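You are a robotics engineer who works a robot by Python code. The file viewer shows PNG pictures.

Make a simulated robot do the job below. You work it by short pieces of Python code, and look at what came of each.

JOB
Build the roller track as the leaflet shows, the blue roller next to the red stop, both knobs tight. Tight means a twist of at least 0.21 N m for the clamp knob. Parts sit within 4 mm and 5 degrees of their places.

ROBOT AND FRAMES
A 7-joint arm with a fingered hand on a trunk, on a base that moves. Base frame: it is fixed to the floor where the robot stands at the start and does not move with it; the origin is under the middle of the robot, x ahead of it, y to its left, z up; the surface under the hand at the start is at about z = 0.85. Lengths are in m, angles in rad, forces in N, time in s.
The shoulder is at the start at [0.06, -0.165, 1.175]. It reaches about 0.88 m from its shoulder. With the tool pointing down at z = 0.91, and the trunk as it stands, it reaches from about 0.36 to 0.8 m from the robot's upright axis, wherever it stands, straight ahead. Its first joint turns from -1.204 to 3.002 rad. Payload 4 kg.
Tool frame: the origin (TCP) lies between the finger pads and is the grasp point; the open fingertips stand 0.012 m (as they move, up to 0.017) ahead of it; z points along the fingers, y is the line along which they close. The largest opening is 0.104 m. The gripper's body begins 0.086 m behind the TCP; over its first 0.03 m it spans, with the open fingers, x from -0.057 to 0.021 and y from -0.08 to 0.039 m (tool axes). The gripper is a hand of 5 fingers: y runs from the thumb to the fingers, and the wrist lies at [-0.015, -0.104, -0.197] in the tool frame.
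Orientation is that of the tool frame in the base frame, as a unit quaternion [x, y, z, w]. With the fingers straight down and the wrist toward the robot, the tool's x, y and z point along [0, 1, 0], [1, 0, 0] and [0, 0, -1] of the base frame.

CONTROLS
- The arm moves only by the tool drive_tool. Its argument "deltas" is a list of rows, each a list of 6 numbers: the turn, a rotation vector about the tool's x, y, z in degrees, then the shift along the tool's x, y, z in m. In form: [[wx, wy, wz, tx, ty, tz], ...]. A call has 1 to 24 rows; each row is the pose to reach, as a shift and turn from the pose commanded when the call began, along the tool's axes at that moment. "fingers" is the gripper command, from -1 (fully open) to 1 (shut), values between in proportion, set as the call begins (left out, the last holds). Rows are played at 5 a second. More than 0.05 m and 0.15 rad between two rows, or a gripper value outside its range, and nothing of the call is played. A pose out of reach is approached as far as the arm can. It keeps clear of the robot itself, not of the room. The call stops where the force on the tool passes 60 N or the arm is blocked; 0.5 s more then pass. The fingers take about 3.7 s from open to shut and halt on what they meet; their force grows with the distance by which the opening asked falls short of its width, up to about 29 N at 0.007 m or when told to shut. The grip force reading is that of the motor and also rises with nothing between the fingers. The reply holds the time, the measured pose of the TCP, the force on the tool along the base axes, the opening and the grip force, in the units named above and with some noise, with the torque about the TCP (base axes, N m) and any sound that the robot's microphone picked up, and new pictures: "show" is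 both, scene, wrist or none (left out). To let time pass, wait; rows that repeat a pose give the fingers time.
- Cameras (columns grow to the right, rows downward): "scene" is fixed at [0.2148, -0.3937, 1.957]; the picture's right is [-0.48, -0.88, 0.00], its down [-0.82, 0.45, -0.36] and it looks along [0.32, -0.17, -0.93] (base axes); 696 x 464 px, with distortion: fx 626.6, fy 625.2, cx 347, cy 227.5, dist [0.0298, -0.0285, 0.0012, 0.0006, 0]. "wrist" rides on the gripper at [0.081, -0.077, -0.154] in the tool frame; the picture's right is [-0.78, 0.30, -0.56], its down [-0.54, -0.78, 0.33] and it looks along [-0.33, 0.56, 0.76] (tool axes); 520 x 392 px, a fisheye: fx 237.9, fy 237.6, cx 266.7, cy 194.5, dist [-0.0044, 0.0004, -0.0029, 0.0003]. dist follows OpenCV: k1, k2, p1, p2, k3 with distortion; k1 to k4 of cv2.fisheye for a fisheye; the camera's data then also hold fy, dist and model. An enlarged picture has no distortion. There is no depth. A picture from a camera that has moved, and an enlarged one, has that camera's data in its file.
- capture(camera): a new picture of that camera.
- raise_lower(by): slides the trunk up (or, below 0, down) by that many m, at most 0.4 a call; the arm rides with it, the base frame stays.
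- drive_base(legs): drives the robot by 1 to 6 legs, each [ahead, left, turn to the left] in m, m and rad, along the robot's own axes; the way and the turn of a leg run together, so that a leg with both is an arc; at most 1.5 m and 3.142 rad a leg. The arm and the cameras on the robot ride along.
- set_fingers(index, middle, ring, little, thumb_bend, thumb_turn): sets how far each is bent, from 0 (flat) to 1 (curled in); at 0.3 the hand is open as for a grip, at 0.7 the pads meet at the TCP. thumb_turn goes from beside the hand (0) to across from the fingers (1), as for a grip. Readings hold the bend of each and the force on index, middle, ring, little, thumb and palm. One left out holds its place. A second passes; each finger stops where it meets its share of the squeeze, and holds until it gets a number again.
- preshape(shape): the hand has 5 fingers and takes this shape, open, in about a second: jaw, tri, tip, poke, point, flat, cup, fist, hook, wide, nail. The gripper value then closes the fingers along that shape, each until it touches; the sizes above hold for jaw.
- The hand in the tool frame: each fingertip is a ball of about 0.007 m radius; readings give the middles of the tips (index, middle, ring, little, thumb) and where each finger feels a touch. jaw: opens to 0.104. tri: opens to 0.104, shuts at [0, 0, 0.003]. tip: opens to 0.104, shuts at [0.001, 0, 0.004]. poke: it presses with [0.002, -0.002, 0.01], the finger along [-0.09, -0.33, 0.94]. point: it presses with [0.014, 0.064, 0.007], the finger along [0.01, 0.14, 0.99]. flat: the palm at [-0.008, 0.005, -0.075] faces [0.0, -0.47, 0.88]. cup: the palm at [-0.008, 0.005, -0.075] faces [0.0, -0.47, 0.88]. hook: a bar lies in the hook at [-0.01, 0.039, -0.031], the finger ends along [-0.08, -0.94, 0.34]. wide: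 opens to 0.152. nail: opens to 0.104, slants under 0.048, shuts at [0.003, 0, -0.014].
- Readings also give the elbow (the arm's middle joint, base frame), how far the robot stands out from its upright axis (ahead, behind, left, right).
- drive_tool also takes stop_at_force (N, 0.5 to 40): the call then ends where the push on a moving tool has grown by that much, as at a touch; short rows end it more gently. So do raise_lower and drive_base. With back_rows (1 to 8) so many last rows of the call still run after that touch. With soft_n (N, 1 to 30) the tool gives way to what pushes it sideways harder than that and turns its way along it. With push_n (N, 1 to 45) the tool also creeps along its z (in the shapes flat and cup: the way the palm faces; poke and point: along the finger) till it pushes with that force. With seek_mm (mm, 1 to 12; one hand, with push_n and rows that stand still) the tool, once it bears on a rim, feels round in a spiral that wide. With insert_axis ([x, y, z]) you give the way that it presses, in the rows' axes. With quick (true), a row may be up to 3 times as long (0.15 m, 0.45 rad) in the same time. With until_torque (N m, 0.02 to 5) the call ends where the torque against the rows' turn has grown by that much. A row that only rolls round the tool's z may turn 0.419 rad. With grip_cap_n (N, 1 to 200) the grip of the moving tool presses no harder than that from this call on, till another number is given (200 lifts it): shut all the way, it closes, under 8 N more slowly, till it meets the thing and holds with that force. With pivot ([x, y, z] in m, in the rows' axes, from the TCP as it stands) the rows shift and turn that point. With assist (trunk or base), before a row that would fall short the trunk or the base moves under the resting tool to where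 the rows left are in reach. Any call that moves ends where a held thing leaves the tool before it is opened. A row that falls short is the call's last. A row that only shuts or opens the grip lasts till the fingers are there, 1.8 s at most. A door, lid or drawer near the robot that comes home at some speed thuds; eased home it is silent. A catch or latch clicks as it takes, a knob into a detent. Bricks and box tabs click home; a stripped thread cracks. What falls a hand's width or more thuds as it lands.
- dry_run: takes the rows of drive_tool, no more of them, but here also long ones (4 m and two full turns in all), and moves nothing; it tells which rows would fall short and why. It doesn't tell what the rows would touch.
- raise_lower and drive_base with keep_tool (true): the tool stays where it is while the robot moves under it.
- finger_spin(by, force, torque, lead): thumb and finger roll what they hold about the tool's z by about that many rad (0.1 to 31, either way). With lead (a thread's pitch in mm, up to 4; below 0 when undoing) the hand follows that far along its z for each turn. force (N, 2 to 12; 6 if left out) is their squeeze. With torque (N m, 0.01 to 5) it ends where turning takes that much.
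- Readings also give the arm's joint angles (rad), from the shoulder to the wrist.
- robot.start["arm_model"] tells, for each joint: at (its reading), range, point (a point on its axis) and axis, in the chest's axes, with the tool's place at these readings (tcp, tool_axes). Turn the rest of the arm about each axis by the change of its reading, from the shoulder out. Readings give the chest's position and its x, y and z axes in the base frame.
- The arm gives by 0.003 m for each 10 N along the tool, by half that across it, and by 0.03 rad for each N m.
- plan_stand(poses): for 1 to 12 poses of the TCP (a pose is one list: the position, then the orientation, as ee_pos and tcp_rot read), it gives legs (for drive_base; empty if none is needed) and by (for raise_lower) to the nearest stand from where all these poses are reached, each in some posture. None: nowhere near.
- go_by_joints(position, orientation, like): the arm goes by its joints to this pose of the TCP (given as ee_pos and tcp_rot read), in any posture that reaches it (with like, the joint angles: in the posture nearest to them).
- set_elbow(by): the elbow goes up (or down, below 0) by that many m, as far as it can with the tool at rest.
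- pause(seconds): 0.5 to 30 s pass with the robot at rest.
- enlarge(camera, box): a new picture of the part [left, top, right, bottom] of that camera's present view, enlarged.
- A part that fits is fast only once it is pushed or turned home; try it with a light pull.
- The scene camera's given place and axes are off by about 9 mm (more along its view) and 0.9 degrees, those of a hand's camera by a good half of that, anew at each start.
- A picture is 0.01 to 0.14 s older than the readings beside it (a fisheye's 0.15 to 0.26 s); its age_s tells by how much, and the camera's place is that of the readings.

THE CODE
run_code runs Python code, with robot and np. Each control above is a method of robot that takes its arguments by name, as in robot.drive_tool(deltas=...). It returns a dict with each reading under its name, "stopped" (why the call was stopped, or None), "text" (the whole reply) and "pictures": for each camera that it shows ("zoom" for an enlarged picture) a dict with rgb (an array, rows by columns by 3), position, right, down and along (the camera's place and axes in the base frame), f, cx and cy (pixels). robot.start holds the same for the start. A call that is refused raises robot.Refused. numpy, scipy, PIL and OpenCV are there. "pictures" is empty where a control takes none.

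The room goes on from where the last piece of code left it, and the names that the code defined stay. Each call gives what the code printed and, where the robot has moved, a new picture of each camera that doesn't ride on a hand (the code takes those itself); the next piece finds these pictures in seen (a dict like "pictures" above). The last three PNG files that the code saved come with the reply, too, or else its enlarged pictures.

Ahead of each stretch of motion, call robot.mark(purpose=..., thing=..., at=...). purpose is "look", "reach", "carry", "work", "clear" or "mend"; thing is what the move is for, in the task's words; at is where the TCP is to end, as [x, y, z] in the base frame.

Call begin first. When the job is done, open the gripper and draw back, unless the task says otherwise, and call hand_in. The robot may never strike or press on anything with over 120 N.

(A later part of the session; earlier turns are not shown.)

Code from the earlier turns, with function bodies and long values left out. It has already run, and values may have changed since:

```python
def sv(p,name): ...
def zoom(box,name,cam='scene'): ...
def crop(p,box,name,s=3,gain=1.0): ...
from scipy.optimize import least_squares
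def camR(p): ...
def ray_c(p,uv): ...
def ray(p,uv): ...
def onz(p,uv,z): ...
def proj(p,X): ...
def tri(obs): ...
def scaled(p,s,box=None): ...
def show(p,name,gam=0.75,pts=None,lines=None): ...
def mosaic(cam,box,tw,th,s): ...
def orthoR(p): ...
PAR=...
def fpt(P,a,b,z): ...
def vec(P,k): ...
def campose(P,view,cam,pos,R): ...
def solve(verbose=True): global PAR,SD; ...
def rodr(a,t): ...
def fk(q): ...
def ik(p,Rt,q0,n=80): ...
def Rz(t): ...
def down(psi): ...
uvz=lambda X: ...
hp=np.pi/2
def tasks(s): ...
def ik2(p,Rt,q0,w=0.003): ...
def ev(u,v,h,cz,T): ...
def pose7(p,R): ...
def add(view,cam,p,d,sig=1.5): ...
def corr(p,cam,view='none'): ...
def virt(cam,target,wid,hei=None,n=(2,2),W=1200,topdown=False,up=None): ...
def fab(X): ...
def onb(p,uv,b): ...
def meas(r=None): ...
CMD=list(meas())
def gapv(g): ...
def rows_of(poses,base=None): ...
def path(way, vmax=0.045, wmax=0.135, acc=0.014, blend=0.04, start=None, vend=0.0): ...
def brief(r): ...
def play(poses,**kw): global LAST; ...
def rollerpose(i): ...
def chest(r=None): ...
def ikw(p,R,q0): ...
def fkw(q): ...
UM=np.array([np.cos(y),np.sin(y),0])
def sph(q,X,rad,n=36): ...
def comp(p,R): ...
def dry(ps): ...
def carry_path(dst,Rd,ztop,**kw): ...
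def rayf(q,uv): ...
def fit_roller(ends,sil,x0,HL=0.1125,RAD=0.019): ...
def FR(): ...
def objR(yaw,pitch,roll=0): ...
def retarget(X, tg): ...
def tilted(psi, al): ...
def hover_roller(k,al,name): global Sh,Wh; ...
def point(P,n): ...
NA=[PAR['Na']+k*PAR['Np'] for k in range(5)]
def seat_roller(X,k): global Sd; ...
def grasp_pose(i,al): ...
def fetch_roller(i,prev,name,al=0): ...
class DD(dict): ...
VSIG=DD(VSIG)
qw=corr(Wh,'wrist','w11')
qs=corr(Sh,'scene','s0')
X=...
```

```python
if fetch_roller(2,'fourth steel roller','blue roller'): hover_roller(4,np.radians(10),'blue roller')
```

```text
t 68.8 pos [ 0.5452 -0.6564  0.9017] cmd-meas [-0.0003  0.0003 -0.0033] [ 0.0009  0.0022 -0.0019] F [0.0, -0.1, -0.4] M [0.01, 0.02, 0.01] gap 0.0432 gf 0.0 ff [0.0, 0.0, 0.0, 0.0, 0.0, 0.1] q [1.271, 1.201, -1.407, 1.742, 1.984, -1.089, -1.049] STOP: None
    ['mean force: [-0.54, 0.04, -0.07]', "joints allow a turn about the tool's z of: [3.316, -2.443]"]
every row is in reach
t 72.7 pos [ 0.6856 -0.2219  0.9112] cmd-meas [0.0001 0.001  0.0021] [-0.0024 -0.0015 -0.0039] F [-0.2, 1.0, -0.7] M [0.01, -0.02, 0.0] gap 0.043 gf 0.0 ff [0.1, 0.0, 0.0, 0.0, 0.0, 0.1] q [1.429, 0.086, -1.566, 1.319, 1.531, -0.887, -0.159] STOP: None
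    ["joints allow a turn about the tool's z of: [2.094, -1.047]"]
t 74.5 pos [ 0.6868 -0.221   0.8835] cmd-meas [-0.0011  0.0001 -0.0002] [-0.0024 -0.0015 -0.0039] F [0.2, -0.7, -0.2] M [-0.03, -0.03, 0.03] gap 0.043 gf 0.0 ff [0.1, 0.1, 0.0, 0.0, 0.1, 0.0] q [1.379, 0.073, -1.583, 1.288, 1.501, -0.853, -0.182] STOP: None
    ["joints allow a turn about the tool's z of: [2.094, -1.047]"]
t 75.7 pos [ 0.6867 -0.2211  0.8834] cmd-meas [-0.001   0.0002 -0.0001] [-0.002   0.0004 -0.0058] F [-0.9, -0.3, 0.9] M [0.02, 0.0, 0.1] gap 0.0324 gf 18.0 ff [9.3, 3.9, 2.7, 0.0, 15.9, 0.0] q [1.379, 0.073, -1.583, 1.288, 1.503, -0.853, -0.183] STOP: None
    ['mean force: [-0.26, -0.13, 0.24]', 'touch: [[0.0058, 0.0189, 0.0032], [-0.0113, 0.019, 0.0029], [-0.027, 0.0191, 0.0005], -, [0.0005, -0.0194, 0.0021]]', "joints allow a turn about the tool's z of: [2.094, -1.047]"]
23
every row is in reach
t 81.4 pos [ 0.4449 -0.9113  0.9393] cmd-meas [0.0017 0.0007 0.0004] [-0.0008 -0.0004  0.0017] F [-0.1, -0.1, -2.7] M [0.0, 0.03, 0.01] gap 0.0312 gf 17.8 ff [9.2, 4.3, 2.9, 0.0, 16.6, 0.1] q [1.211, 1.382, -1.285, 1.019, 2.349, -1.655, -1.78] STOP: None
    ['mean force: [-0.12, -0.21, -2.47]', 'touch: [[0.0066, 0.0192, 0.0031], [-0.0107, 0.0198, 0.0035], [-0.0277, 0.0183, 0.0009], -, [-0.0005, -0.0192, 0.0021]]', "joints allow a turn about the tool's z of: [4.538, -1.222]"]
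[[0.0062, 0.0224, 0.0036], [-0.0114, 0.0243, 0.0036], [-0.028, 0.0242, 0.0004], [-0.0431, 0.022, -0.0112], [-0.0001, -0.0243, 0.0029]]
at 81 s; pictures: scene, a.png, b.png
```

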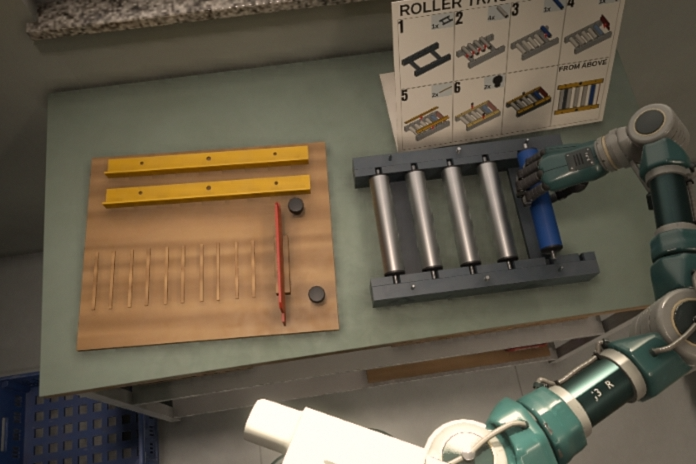

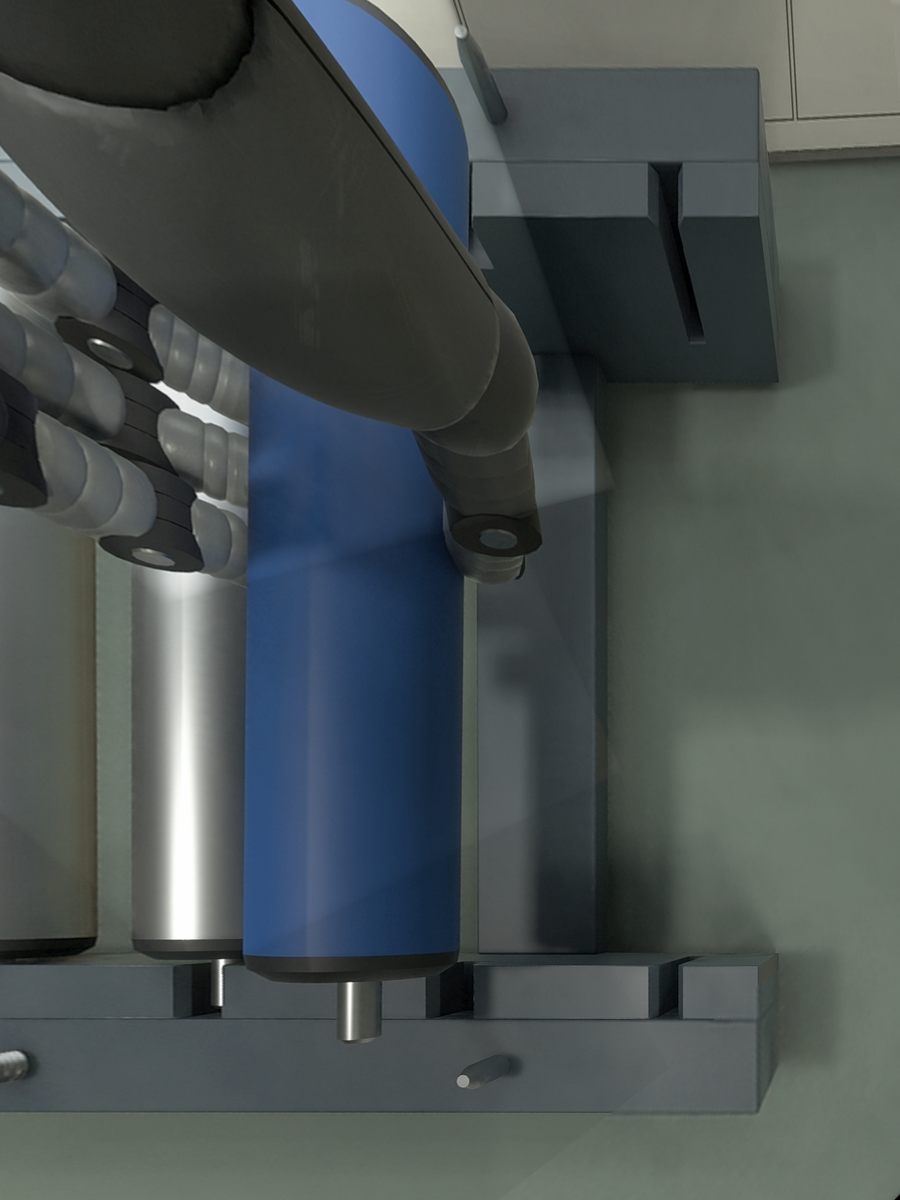

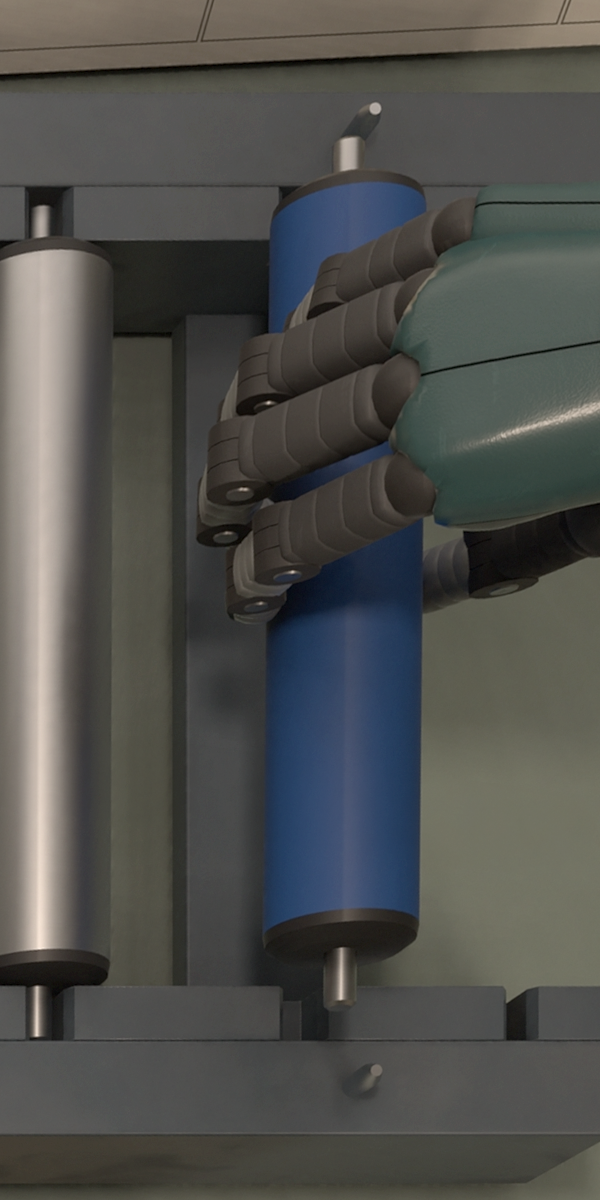

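```python
add('w12','wrist',Wh,{'F_pr':(461,32),'N_pr':(463.5,1081),'F_or':(758,68),'F_mr':(758,162),'F_ir':(758,217),'F_irb':(778,381),'N_ir':(757,965),'N_mr':(757,1019),'N_or':(757,1112),'N_irb':(777,954),'N_n3lm':(173,1018),'N_n4lm':(425,1018),'N_n4rm':(473,1018),'N_n5lm':(648,1019),'N_n5rm':(683,1019),'F_n5lm':(648,162),'F_n5rm':(683,162),'F_n5li':(648,217),'F_n5ri':(683,217)},2)
solve(); print(PAR['Z0'],[(v,vec(PAR,v+'.t')) for v in('w5','w9','w10','w11','w12')])
qw=corr(Wh,'wrist','w12'); qs=corr(Sh,'scene','s0')
print('slot bottom',onb(qw,(687,344),PAR['Wi']),onb(qw,(706,344),PAR['Wi']))
X=fit_roller([(qw,-1,(359,1040)),(qs,-1,(340,1005)),(qs,1,(350,142))],[(qw,[(249,380),(243,955),(468,160),(463,600),(459,955)]),(qs,[(270,230),(267,640),(263,930),(426,200),(422,620),(420,915)])],fab(meas()[0]))
print(fab(meas()[0]))
if abs(X[0]-NA[4])<0.005 and abs(X[1])<0.005 and abs(X[3])<0.06 and abs(X[4])<0.08: seat_roller(X,4)
```

```text
rms 0.4694140081581719 bad []
fx=0.4919(0.0011), fy=-0.8005(0.0011), fyaw=-0.3739(0.0015), L=0.1997(0.0003), Wo=0.1396(0.0003), Wm=0.1146(0.0002), Wi=0.1002(0.0002), H=0.0532(0.0006), Z0=0.8533(0.0037), Pa=0.1301(0.0003), Pb=0.1273(0.0003), Hp=0.0159(0.0003), Hs=0.0116(0.0004), z_m=0.8603(0.0036), z_h=0.8647(0.0037), z_k=0.8904(0.0037), z_a=0.8801(0.0036), z_e=0.8828(0.0038), scene.t0=-0.0010(0.0022), scene.r0=0.0049(0.0019), scene.t1=0.0020(0.0025), scene.r1=-0.0017(0.0017), scene.t2=-0.0050(0.0036), scene.r2=0.0020(0.0014), wrist.t0=-0.0006(0.0022), wrist.r0=0.0007(0.0014), wrist.t1=-0.0017(0.0015), wrist.r1=-0.0053(0.0017), wrist.t2=-0.0022(0.0028), wrist.r2=0.0039(0.0014), Na=-0.1550(0.0004), Np=0.0680(0.0002), Nw=0.0065(0.0001), Sa=0.1750(0.0004), Sw=0.0047(0.0003)
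0.8533456322543108 [('w5', array([ 0.0003, -0.0003,  0.0001])), ('w9', array([-0.0005, -0.0003, -0.0006])), ('w10', array([-0.0002,  0.0009,  0.0006])), ('w11', array([0.0001, 0.0002, 0.0001])), ('w12', array([ 0.0002, -0.0003,  0.0002]))]
slot bottom [0.1715 0.1002 0.0147] [0.1777 0.1002 0.0147]
roller a,b,z,yaw,pitch [ 0.1166 -0.0015  0.0832 -0.0118 -0.0007] res [-0.   0.3 -0.   0.  -0.1 -0.  -0.2 -0.2 -0.2 -0.2 -0.1 -0.  -0.1 -0.1  0.1 -0.2  0.  -0.2 -0.2  0. ]
[ 0.1203 -0.0033  0.086 ]
t 83.8 pos [ 0.4481 -0.912   0.899 ] cmd-meas [-0.0002  0.0003  0.    ] [-0.0029  0.      0.0057] F [-1.5, 0.5, 1.9] M [0.0, -0.02, 0.03] gap 0.0313 gf 17.9 ff [9.3, 4.2, 3.1, 0.0, 16.1, 0.0] q [1.131, 1.333, -1.293, 0.948, 2.367, -1.62, -1.869] STOP: None
    ['mean force: [-1.55, 0.79, 1.26]', 'touch: [[0.0067, 0.0189, 0.0026], [-0.0115, 0.019, 0.0025], [-0.0279, 0.0189, 0.0004], -, [0.0001, -0.0192, 0.0022]]', "joints allow a turn about the tool's z of: [1.396, -1.222]"]
[ 0.1197 -0.      0.0457]
at 84 s; pictures: scene, b.png
```

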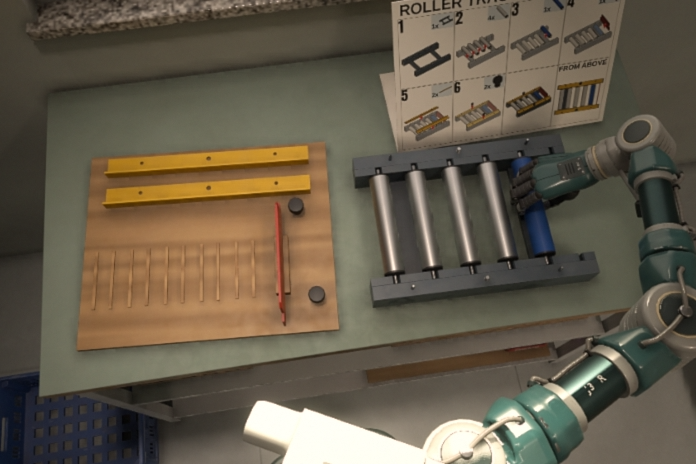

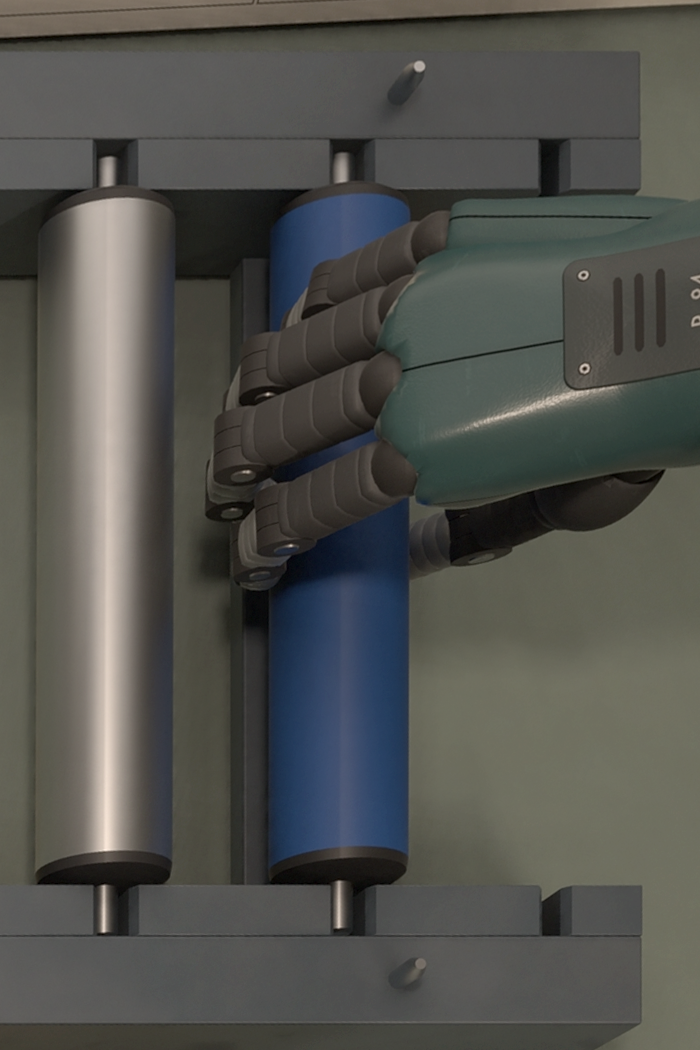

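```python
Tn,Tf=point(PAR,'x_Tnt'),point(PAR,'x_Tft'); d=Tf-Tn; ys=np.arctan2(d[1],d[0]); Rs=down(ys+hp); top=(Tn+Tf)/2+0.002*Rs[:,1]
print(top,ys,[Rs.T@(point(PAR,n)-top) for n in('x_Tnt','x_Tft','x_Tne','x_Tfe','m_Tnb')])
G=top-[0,0,0.017]-Rs@np.array([-0.002,0.002,0.0035])
robot.mark(purpose='clear',thing='blue roller',at=[float(x) for x in CMD[0]])
r=play([tuple(CMD)],fingers=gapv(0.043))
ps=carry_path(G,Rs,0.985,blend=0.025,acc=0.011); print(len(ps))
if dry(ps):
    robot.mark(purpose='reach',thing='red stop',at=[float(x) for x in G])
    r=play(ps+ps[-1:]); p,R=meas()
    W13=virt('wrist',[*top[:2],0.92],0.16,0.28,n=(2,3),W=700,topdown=True,up=UM); show(W13,'a.png')
    S13=virt('scene',[*top[:2],0.92],0.16,0.28,n=(1,3),W=700,topdown=True,up=UM); show(S13,'b.png')
```

```text
[ 0.5816 -0.4559  0.9426] -0.4237216684582986 [array([ 0.0892, -0.002 ,  0.    ]), array([-0.0892, -0.002 , -0.    ]), array([ 0.1118, -0.0019,  0.0462]), array([-0.112 , -0.0022,  0.0449]), array([ 0.1116, -0.0018,  0.0823])]
t 86.1 pos [ 0.4479 -0.9118  0.8993] cmd-meas [ 0.      0.0001 -0.0003] [-0.0032 -0.002   0.0055] F [0.4, 0.1, -0.9] M [-0.03, 0.03, -0.01] gap 0.042 gf 0.1 ff [0.0, 0.1, 0.0, 0.1, 0.1, 0.0] q [1.131, 1.337, -1.292, 0.955, 2.367, -1.618, -1.866] STOP: None
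    ['mean force: [-0.35, 0.22, -0.06]', "joints allow a turn about the tool's z of: [1.396, -1.222]"]
18
every row is in reach
t 90.1 pos [ 0.5777 -0.4564  0.9278] cmd-meas [ 0.0013 -0.0005  0.0013] [-0.0047 -0.0031  0.0013] F [0.2, -0.4, -0.6] M [0.0, -0.02, 0.01] gap 0.0417 gf 0.1 ff [0.0, 0.0, 0.1, 0.1, 0.1, 0.0] q [1.346, 0.833, -1.428, 1.93, 1.618, -0.981, -0.328] STOP: None
    ["joints allow a turn about the tool's z of: [2.793, -2.967]"]
at 90 s; pictures: scene, a.png, b.png
```

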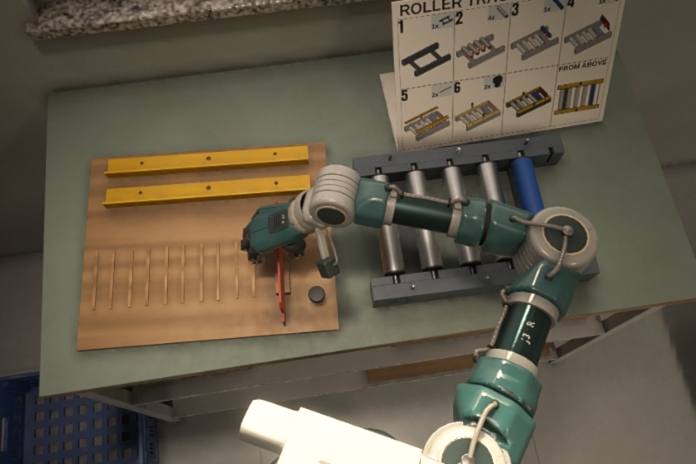

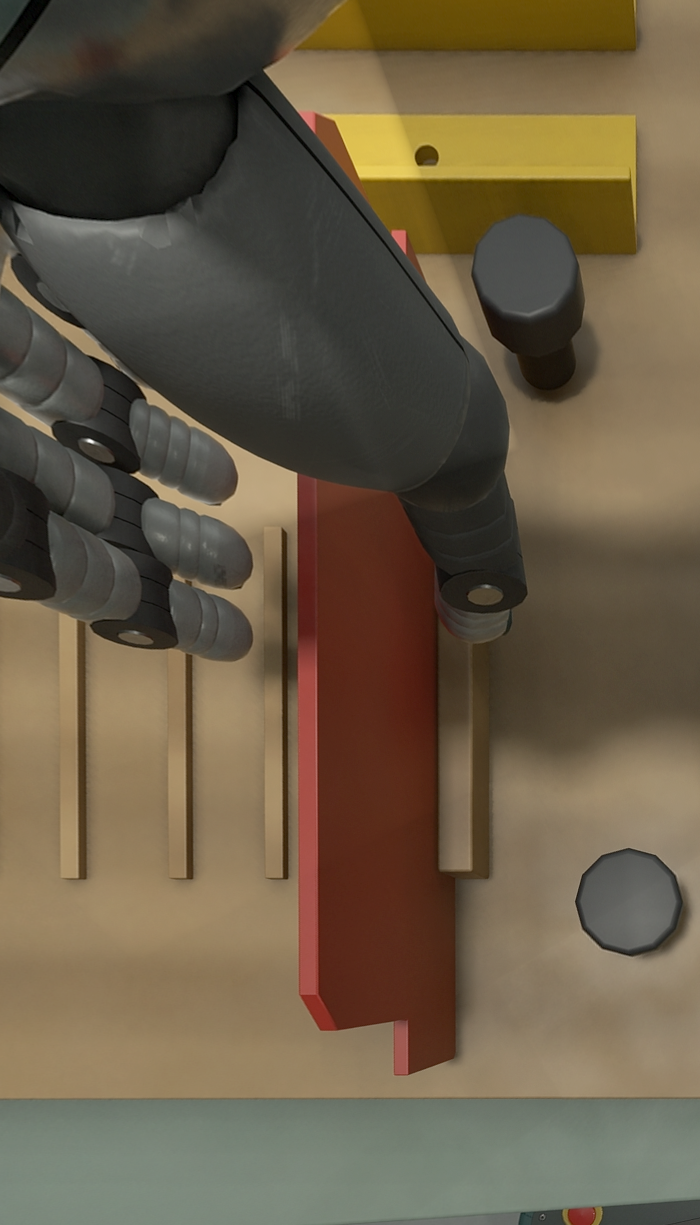

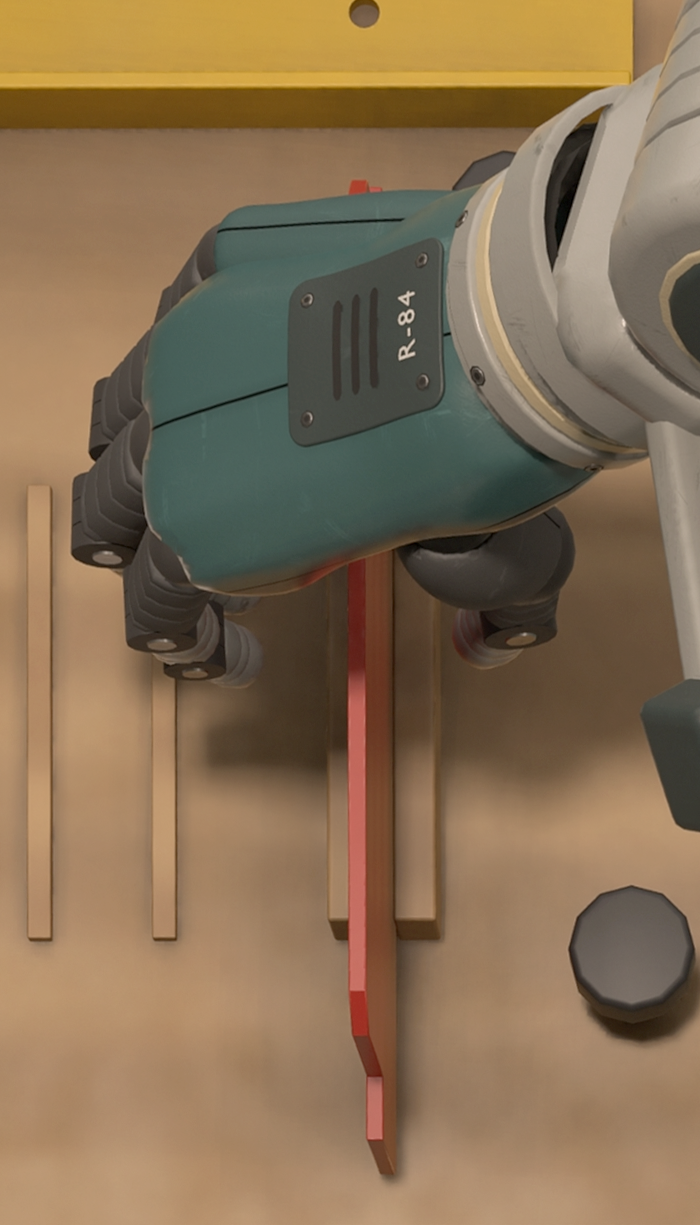

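```python
add('w13','wrist',W13,{'x_Tnt':(318,994),'x_Tne':(408,1075),'m_Tnb':(456,1058),'x_Tfe':(406,230),'x_Tft':(315,112),'k_1':(629,902),'k_2':(525,267),'h_Ar':(427,156),'h_Aor':(635,115),'e_Ar':(629,182),'m_Ar':(636,254),'m_Br':(635,50)},2)
r=play([tuple(CMD)]*4,fingers=1,grip_cap_n=18); print(r['fingertips'],r['bend'])
W14=virt('wrist',[*top[:2],0.92],0.16,0.28,n=(2,3),W=700,topdown=True,up=UM); show(W14,'a.png')
S14=virt('scene',[*top[:2],0.92],0.16,0.28,n=(1,3),W=700,topdown=True,up=UM); show(S14,'b.png')
```

```text
t 92.7 pos [ 0.5777 -0.4562  0.9274] cmd-meas [ 0.0013 -0.0007  0.0017] [-0.0063 -0.0007 -0.0007] F [0.6, -0.1, -0.5] M [-0.05, -0.03, 0.08] gap 0.0 gf 18.3 ff [10.9, 1.8, 4.2, 1.5, 18.8, 0.0] q [1.344, 0.831, -1.428, 1.93, 1.618, -0.981, -0.33] STOP: None
    ['mean force: [0.25, -0.02, -0.16]', 'touch: [[0.0105, -0.0003, 0.0043], [-0.0095, -0.0009, 0.0028], [-0.0271, -0.0026, 0.0002], [-0.0419, -0.0017, -0.0127], [0.0015, -0.0047, 0.0026]]', "joints allow a turn about the tool's z of: [2.793, -2.967]"]
[[0.0102, 0.0034, 0.0038], [-0.0099, 0.0042, 0.0015], [-0.0275, 0.0027, 0.0], [-0.0421, 0.0034, -0.0118], [0.0008, -0.0095, 0.0027]] [0.7, 0.71, 0.71, 0.72, 0.69, 1.0]
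at 93 s; pictures: scene, a.png, b.png
```

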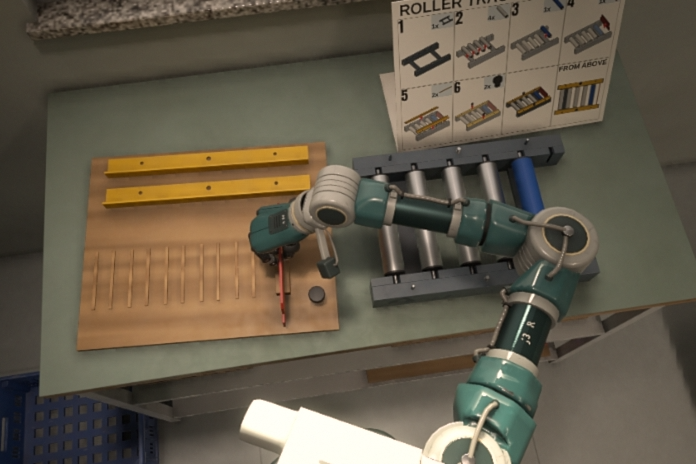

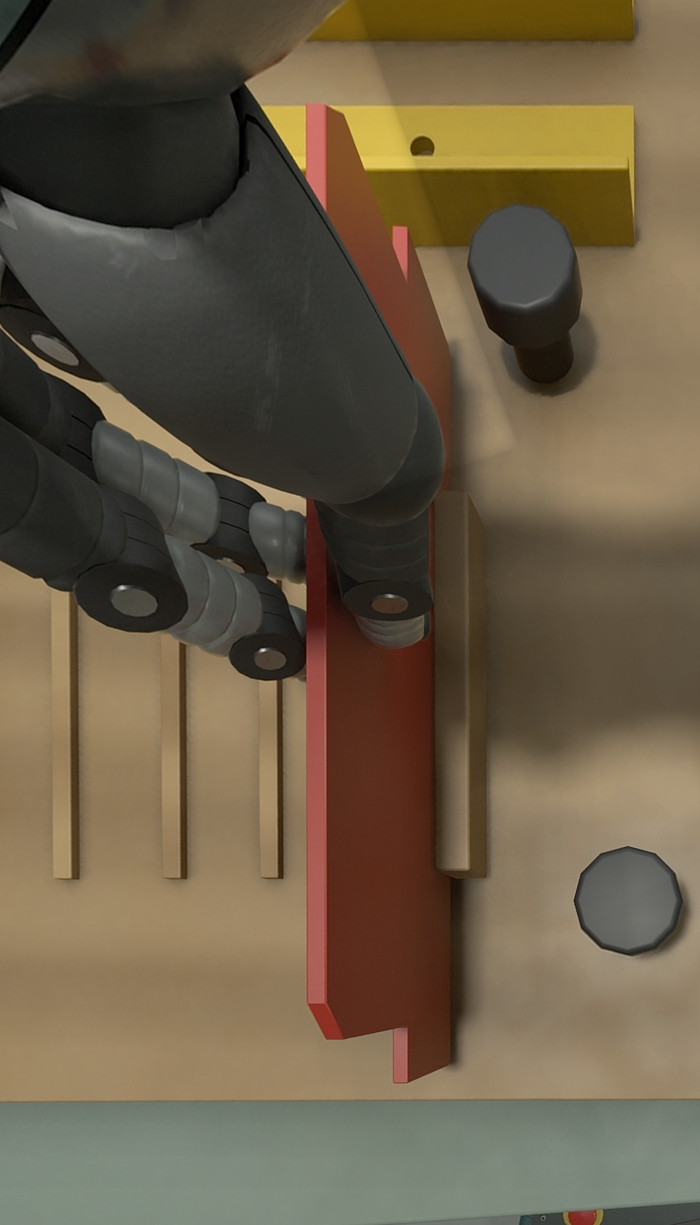

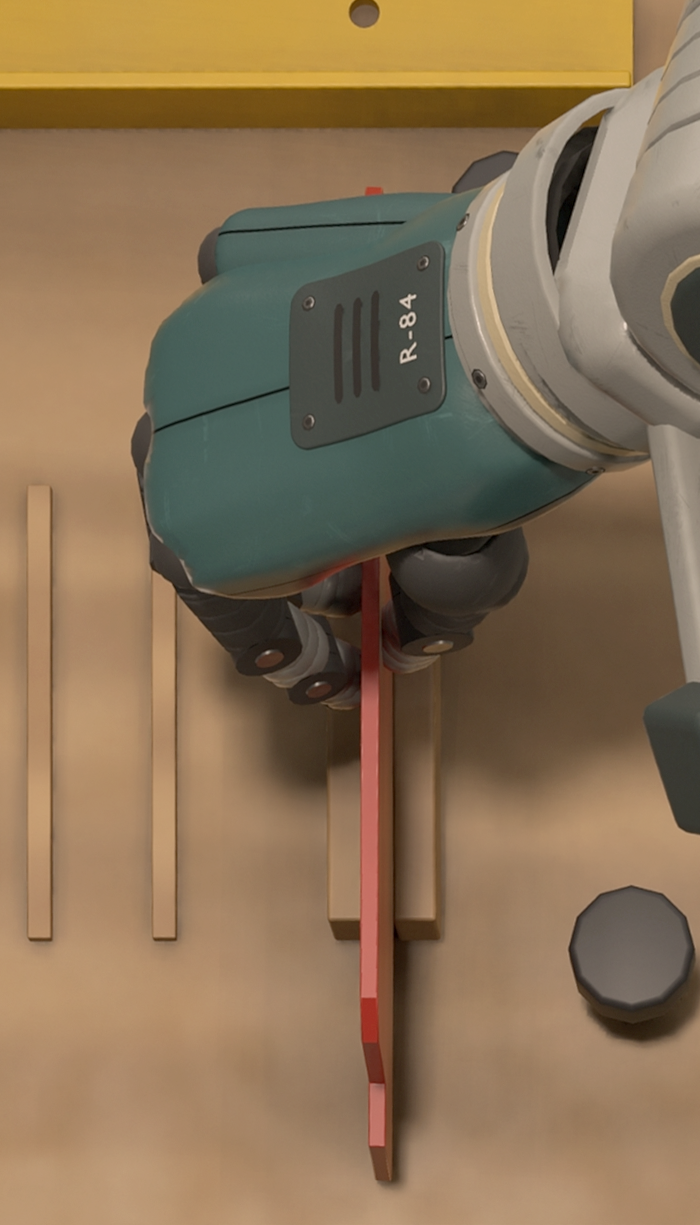

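```python
SLOT=PAR['Sa']; Rp=down(PAR['fyaw']+hp); dst=fpt(PAR,SLOT,-0.002,0.0147+0.067)
ps=carry_path(dst+[0,0,0.05],Rp,1.015,blend=0.03,acc=0.011); print(len(ps))
if dry(ps+[(dst,Rp)]):
    robot.mark(purpose='carry',thing='red stop',at=[float(x) for x in dst])
    r=play(ps+ps[-1:]*2); print(r['fingertips'])
    Wh=virt('wrist',fpt(PAR,SLOT-0.035,0,0.053),0.22,0.40,n=(2,3),W=770,topdown=True); show(Wh,'a.png')
    Sh=virt('scene',fpt(PAR,SLOT,0,0.053),0.16,0.32,n=(1,3),W=700,topdown=True); show(Sh,'b.png')
```

```text
18
every row is in reach
t 96.8 pos [ 0.4264 -0.9613  0.9844] cmd-meas [-0.0003 -0.0015  0.0006] [0.     0.     0.0001] F [0.6, 0.7, -1.6] M [0.01, -0.01, 0.0] gap 0.0 gf 18.0 ff [12.9, 1.6, 3.1, 0.1, 17.4, 0.0] q [1.353, 1.363, -1.222, 0.929, 2.086, -1.801, -1.754] STOP: None
    ['mean force: [-0.06, 0.07, -2.45]', 'touch: [[0.007, 0.0015, 0.0039], [-0.01, -0.0009, 0.003], [-0.0274, -0.003, -0.0013], -, [0.0, -0.0037, 0.0029]]', "joints allow a turn about the tool's z of: [3.316, -0.349]"]
[[0.0072, 0.0054, 0.0039], [-0.0113, 0.0049, 0.003], [-0.0286, 0.0014, -0.0006], [-0.0421, 0.0034, -0.0118], [0.0015, -0.0094, 0.0038]]
at 97 s; pictures: scene, a.png, b.png
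```

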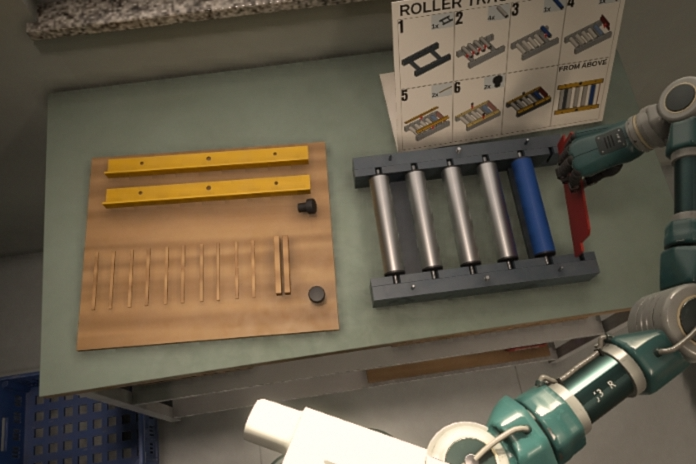

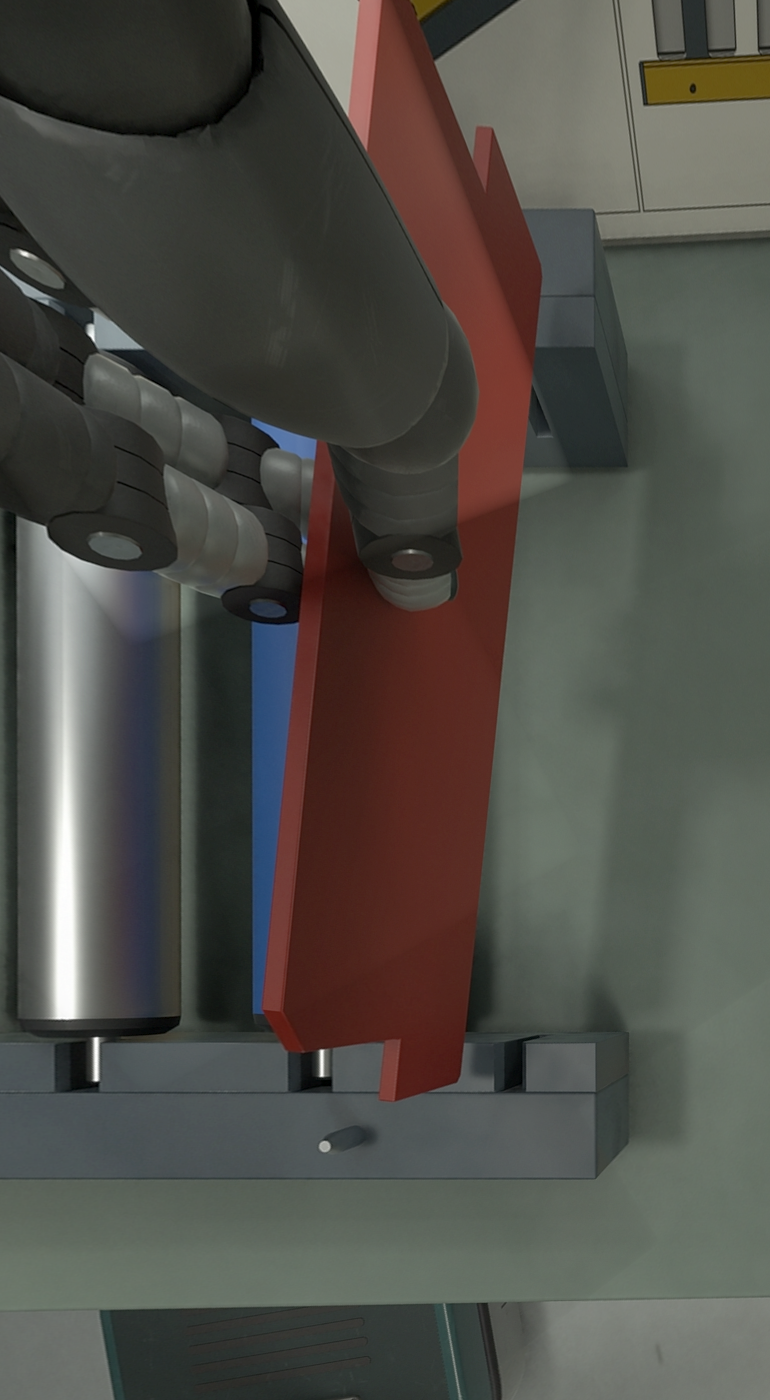

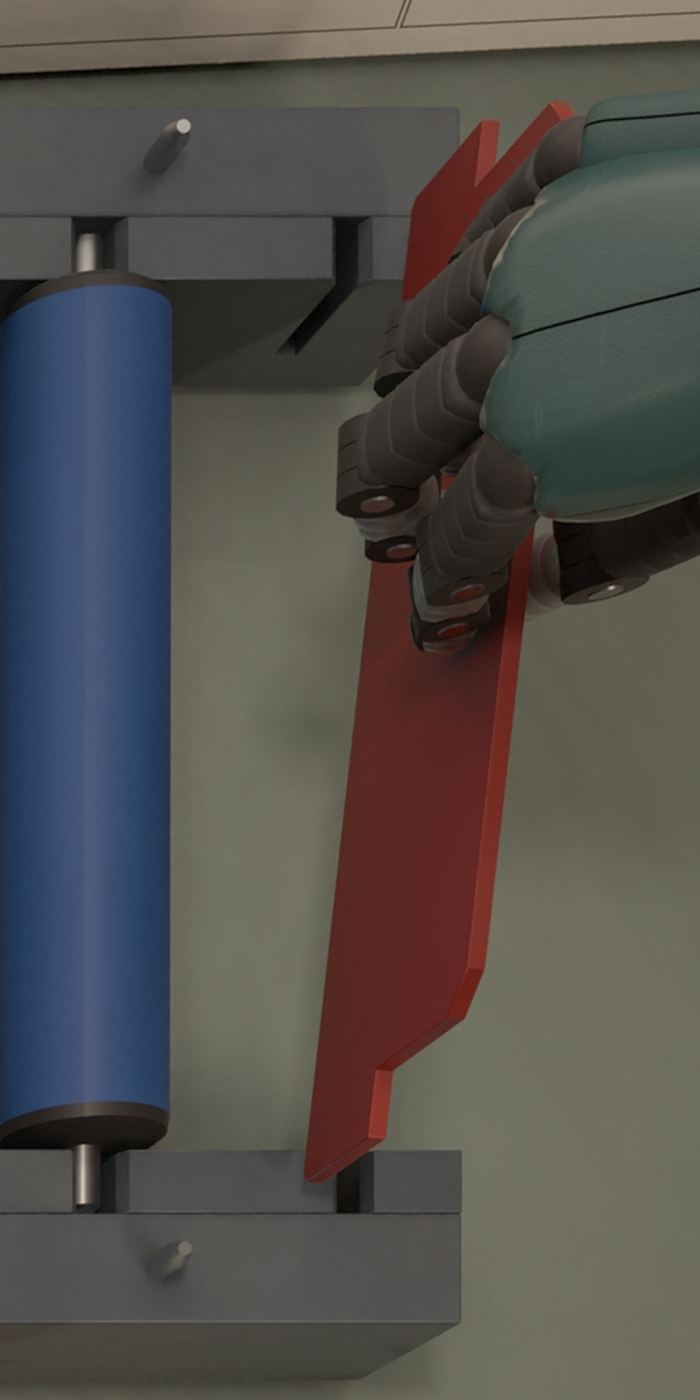

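```python
add('w15','wrist',Wh,{'N_pr':(325,1146),'F_or':(594,210),'F_mr':(594,296),'F_ir':(594,347),'F_irb':(627,466),'N_ir':(596,1043),'N_mr':(596,1092),'N_or':(595.5,1178),'N_n3lm':(55,1092),'N_n4lm':(288,1092),'N_n4rm':(333,1092),'N_n5lm':(495,1092),'N_n5rm':(526,1092)},2)
solve(False); print(PAR['Z0'],vec(PAR,'w15.t'))
def fit_rigid(obs,x0,lines=()):
    def res(x):
        R=Rz(x[3])@rodr([1,0,0],x[4])@rodr([0,1,0],x[5]); out=[]
        for q,L in obs:
            for m,uv in L:
                o,d=rayf(q,uv); X=x[:3]+R@np.array(m)-o; out+=list(X-d*(X@d))
        for q,m,ax,uvs in lines:
            for uv in uvs:
                o,d=rayf(q,uv); n=np.cross(d,R@np.array(ax)); out+=[(x[:3]+R@np.array(m)-o)@n/np.linalg.norm(n),0,0]
        return np.array(out)*1000
    r=least_squares(res,np.r_[x0,np.zeros(6-len(x0))]); print('pose a,b,z,yaw,pitch(about a),roll(about b)',r.x,'res',np.round(np.linalg.norm(r.fun.reshape(-1,3),axis=1),1)); return r.x
qw=corr(Wh,'wrist','w15'); qs=corr(Sh,'scene','s0'); t=0.002
print('frame check',proj(qs,[point(PAR,n) for n in('F_pr','N_pr','N_or')]))
X=fit_rigid([(qw,[((t,-.0892,.0823),(281,1010)),((-t,-.0892,.0823),(263,1009)),((t,-.112,.0368),(395,1101)),((-t,-.112,.0368),(380,1100)),((t,.112,.0368),(492,127)),((-t,.112,.0368),(477,126)),((t,-.1116,0.001),(460,1080)),((t,.1116,0.001),(541,263))]),
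 (qs,[((-t,-.0892,.0823),(469,966)),((t,-.0892,.0823),(485,969)),((-t,-.112,.0368),(369,1137)),((t,-.112,.0368),(386,1139)),((-t,.112,.0368),(482,120)),((t,.112,.0368),(499,122)),((-t,-.1116,0.001),(304,1178)),((-t,.1116,0.001),(414,200))])],[SLOT,0,0.065])
P1=retarget(X,(SLOT,0,0.058)); P2=retarget(X,(SLOT,0,0.0147)); dry([P1,P2])
```

```text
rms 0.46571321698042056 bad []
0.8532516790922198 [ 0.0008 -0.0002  0.0009]
frame check [[ 182.7062  126.4028]
 [ 184.1795 1249.0732]
 [ 460.298  1321.6807]]
pose a,b,z,yaw,pitch(about a),roll(about b) [ 0.174   0.0011  0.0632 -0.1073  0.0139 -0.0281] res [0.5 0.3 0.3 0.2 0.3 0.3 0.1 0.8 0.3 0.3 0.3 0.2 0.4 0.4 0.3 0. ]
every row is in reach
at 97 s; pictures: scene
```

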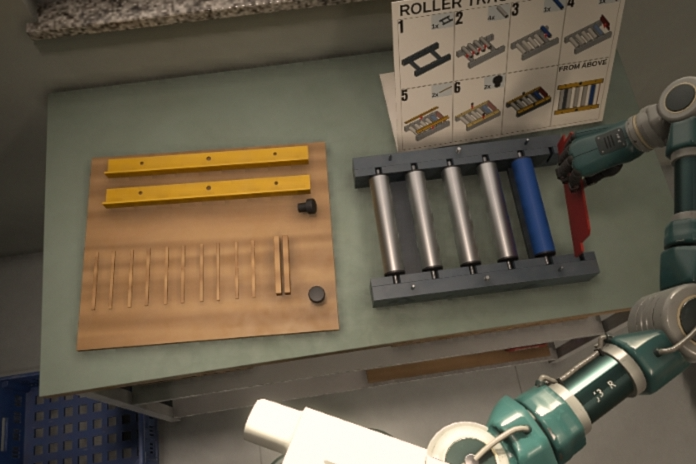

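```python
P1=retarget(X,(SLOT,0,0.057)); ps=path([P1],wmax=0.05,vmax=0.01,acc=0.005)
r=play(ps+ps[-1:]*2)
Wh=virt('wrist',fpt(PAR,SLOT-0.035,0,0.053),0.22,0.34,n=(2,3),W=770,topdown=True); show(Wh,'a.png')
Sh=virt('scene',fpt(PAR,SLOT,0,0.053),0.16,0.32,n=(1,3),W=700,topdown=True); show(Sh,'b.png')
```

```text
t 98.9 pos [ 0.4243 -0.9656  0.9787] cmd-meas [ 0.0005 -0.0002  0.0001] [-0.001   0.0029  0.0005] F [0.0, -0.2, -1.4] M [-0.01, 0.02, 0.01] gap 0.0 gf 17.4 ff [13.1, 1.4, 3.3, 0.0, 17.8, 0.1] q [1.363, 1.293, -1.22, 0.796, 2.056, -1.908, -1.89] STOP: None
    ['mean force: [0.13, 0.17, -1.83]', 'touch: [[0.0066, 0.0011, 0.0046], [-0.0111, -0.0016, 0.0035], [-0.0264, -0.0033, -0.0008], -, [0.0005, -0.004, 0.003]]', "joints allow a turn about the tool's z of: [3.491, -0.175]"]
at 99 s; pictures: scene, a.png, b.png
```

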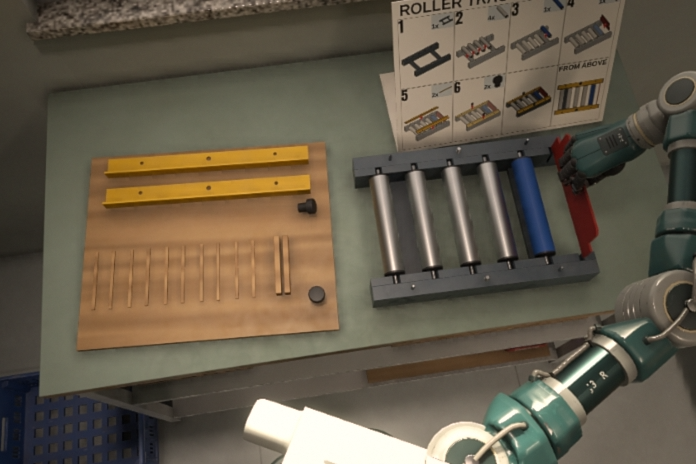

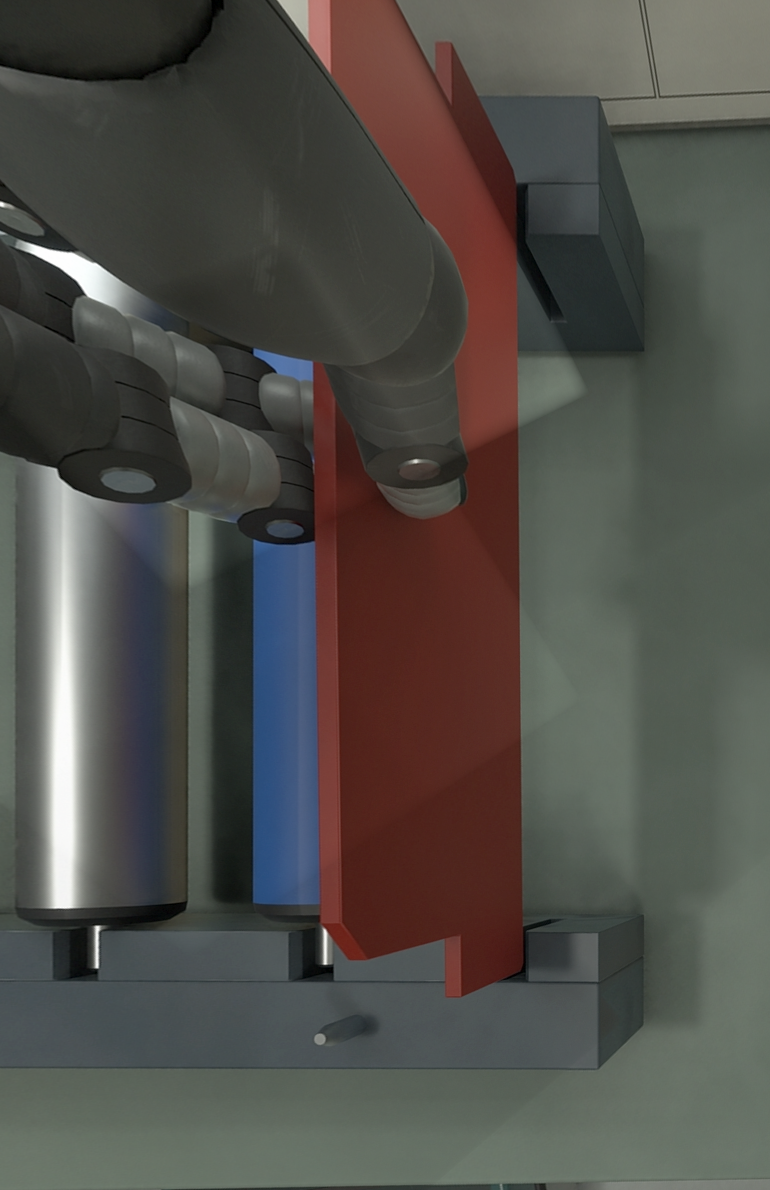

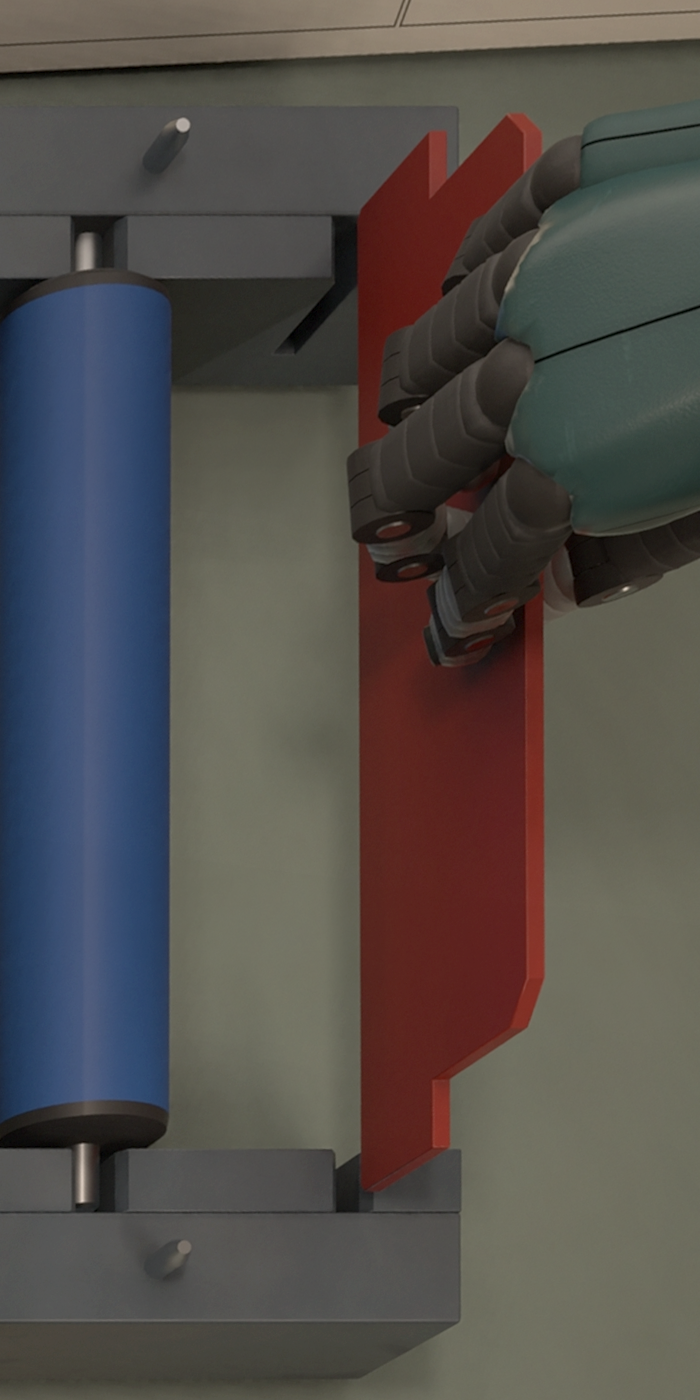

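```python
add('w16','wrist',Wh,{'N_pr':(320.5,1039),'F_or':(598,97),'F_mr':(598.5,184),'F_ir':(599,235),'F_irb':(645,351),'N_ir':(599,932),'N_mr':(599,982),'N_or':(598,1069),'N_n3lm':(53,981),'N_n4lm':(289,981),'N_n4rm':(334,981),'N_n5rm':(528,982),'F_n5rm':(528,184)},2)
solve(False); print(PAR['Z0'],vec(PAR,'w16.t'))
qw=corr(Wh,'wrist','w16'); qs=corr(Sh,'scene','s0')
X=fit_rigid([(qw,[((t,-.0892,.0823),(340,923)),((-t,-.0892,.0823),(321,923)),((t,-.112,.0368),(461,997)),((-t,-.112,.0368),(446,997)),((t,.112,.0368),(451,42)),((-t,.112,.0368),(436,42)),((t,-.1116,0.001),(522,971)),((t,.1116,0.001),(515,174))]),
 (qs,[((-t,-.0892,.0823),(528,978)),((t,-.0892,.0823),(545,978)),((-t,-.112,.0368),(433,1148)),((t,-.112,.0368),(450,1148)),((-t,.112,.0368),(429,132)),((t,.112,.0368),(446,132)),((-t,-.1116,0.001),(362,1189)),((-t,.1116,0.001),(359,211))])],[SLOT,0,0.065])
P1=retarget(X,(SLOT,0,0.054)); P2=retarget(X,(SLOT,0,0.0137)); ps=path([P1,P2],vmax=0.005,acc=0.0025,blend=0.002,wmax=0.03)
if abs(X[0]-SLOT)<0.004 and dry(ps):
    r=play(ps+ps[-1:]*2,stop_at_force=7); print(fab(meas()[0]))
    Sh=virt('scene',fpt(PAR,SLOT,0,0.053),0.16,0.32,n=(1,3),W=700,topdown=True); show(Sh,'b.png')
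    Wh=virt('wrist',fpt(PAR,SLOT-0.035,0,0.053),0.22,0.34,n=(2,3),W=770,topdown=True); show(Wh,'a.png')
```

```text
rms 0.46018749515489693 bad []
0.853086820727358 [0.0001 0.0011 0.0002]
pose a,b,z,yaw,pitch(about a),roll(about b) [ 0.1769  0.001   0.0573  0.0056  0.0086 -0.0014] res [0.5 0.5 0.6 0.4 0.4 0.1 0.2 0.1 0.3 0.3 0.5 0.4 0.3 0.2 0.1 0.2]
every row is in reach
t 101.6 pos [ 0.4247 -0.9645  0.9373] cmd-meas [ 0.0004  0.0005 -0.0021] [-0.0036  0.0033 -0.0052] F [0.5, -0.3, 3.6] M [0.0, 0.01, 0.02] gap 0.0 gf 18.3 ff [14.1, 1.0, 3.3, 0.1, 18.5, 0.1] q [1.255, 1.281, -1.222, 0.78, 2.089, -1.838, -1.948] STOP: None
    ['mean force: [0.18, -0.27, 2.75]', 'touch: [[0.0062, 0.0005, 0.0037], [-0.01, -0.0012, 0.0036], [-0.027, -0.0028, -0.0009], -, [0.0, -0.0037, 0.0024]]', "joints allow a turn about the tool's z of: [4.887, -0.349]"]
[ 0.1768 -0.0027  0.0842]
at 102 s; pictures: scene, b.png, a.png
```

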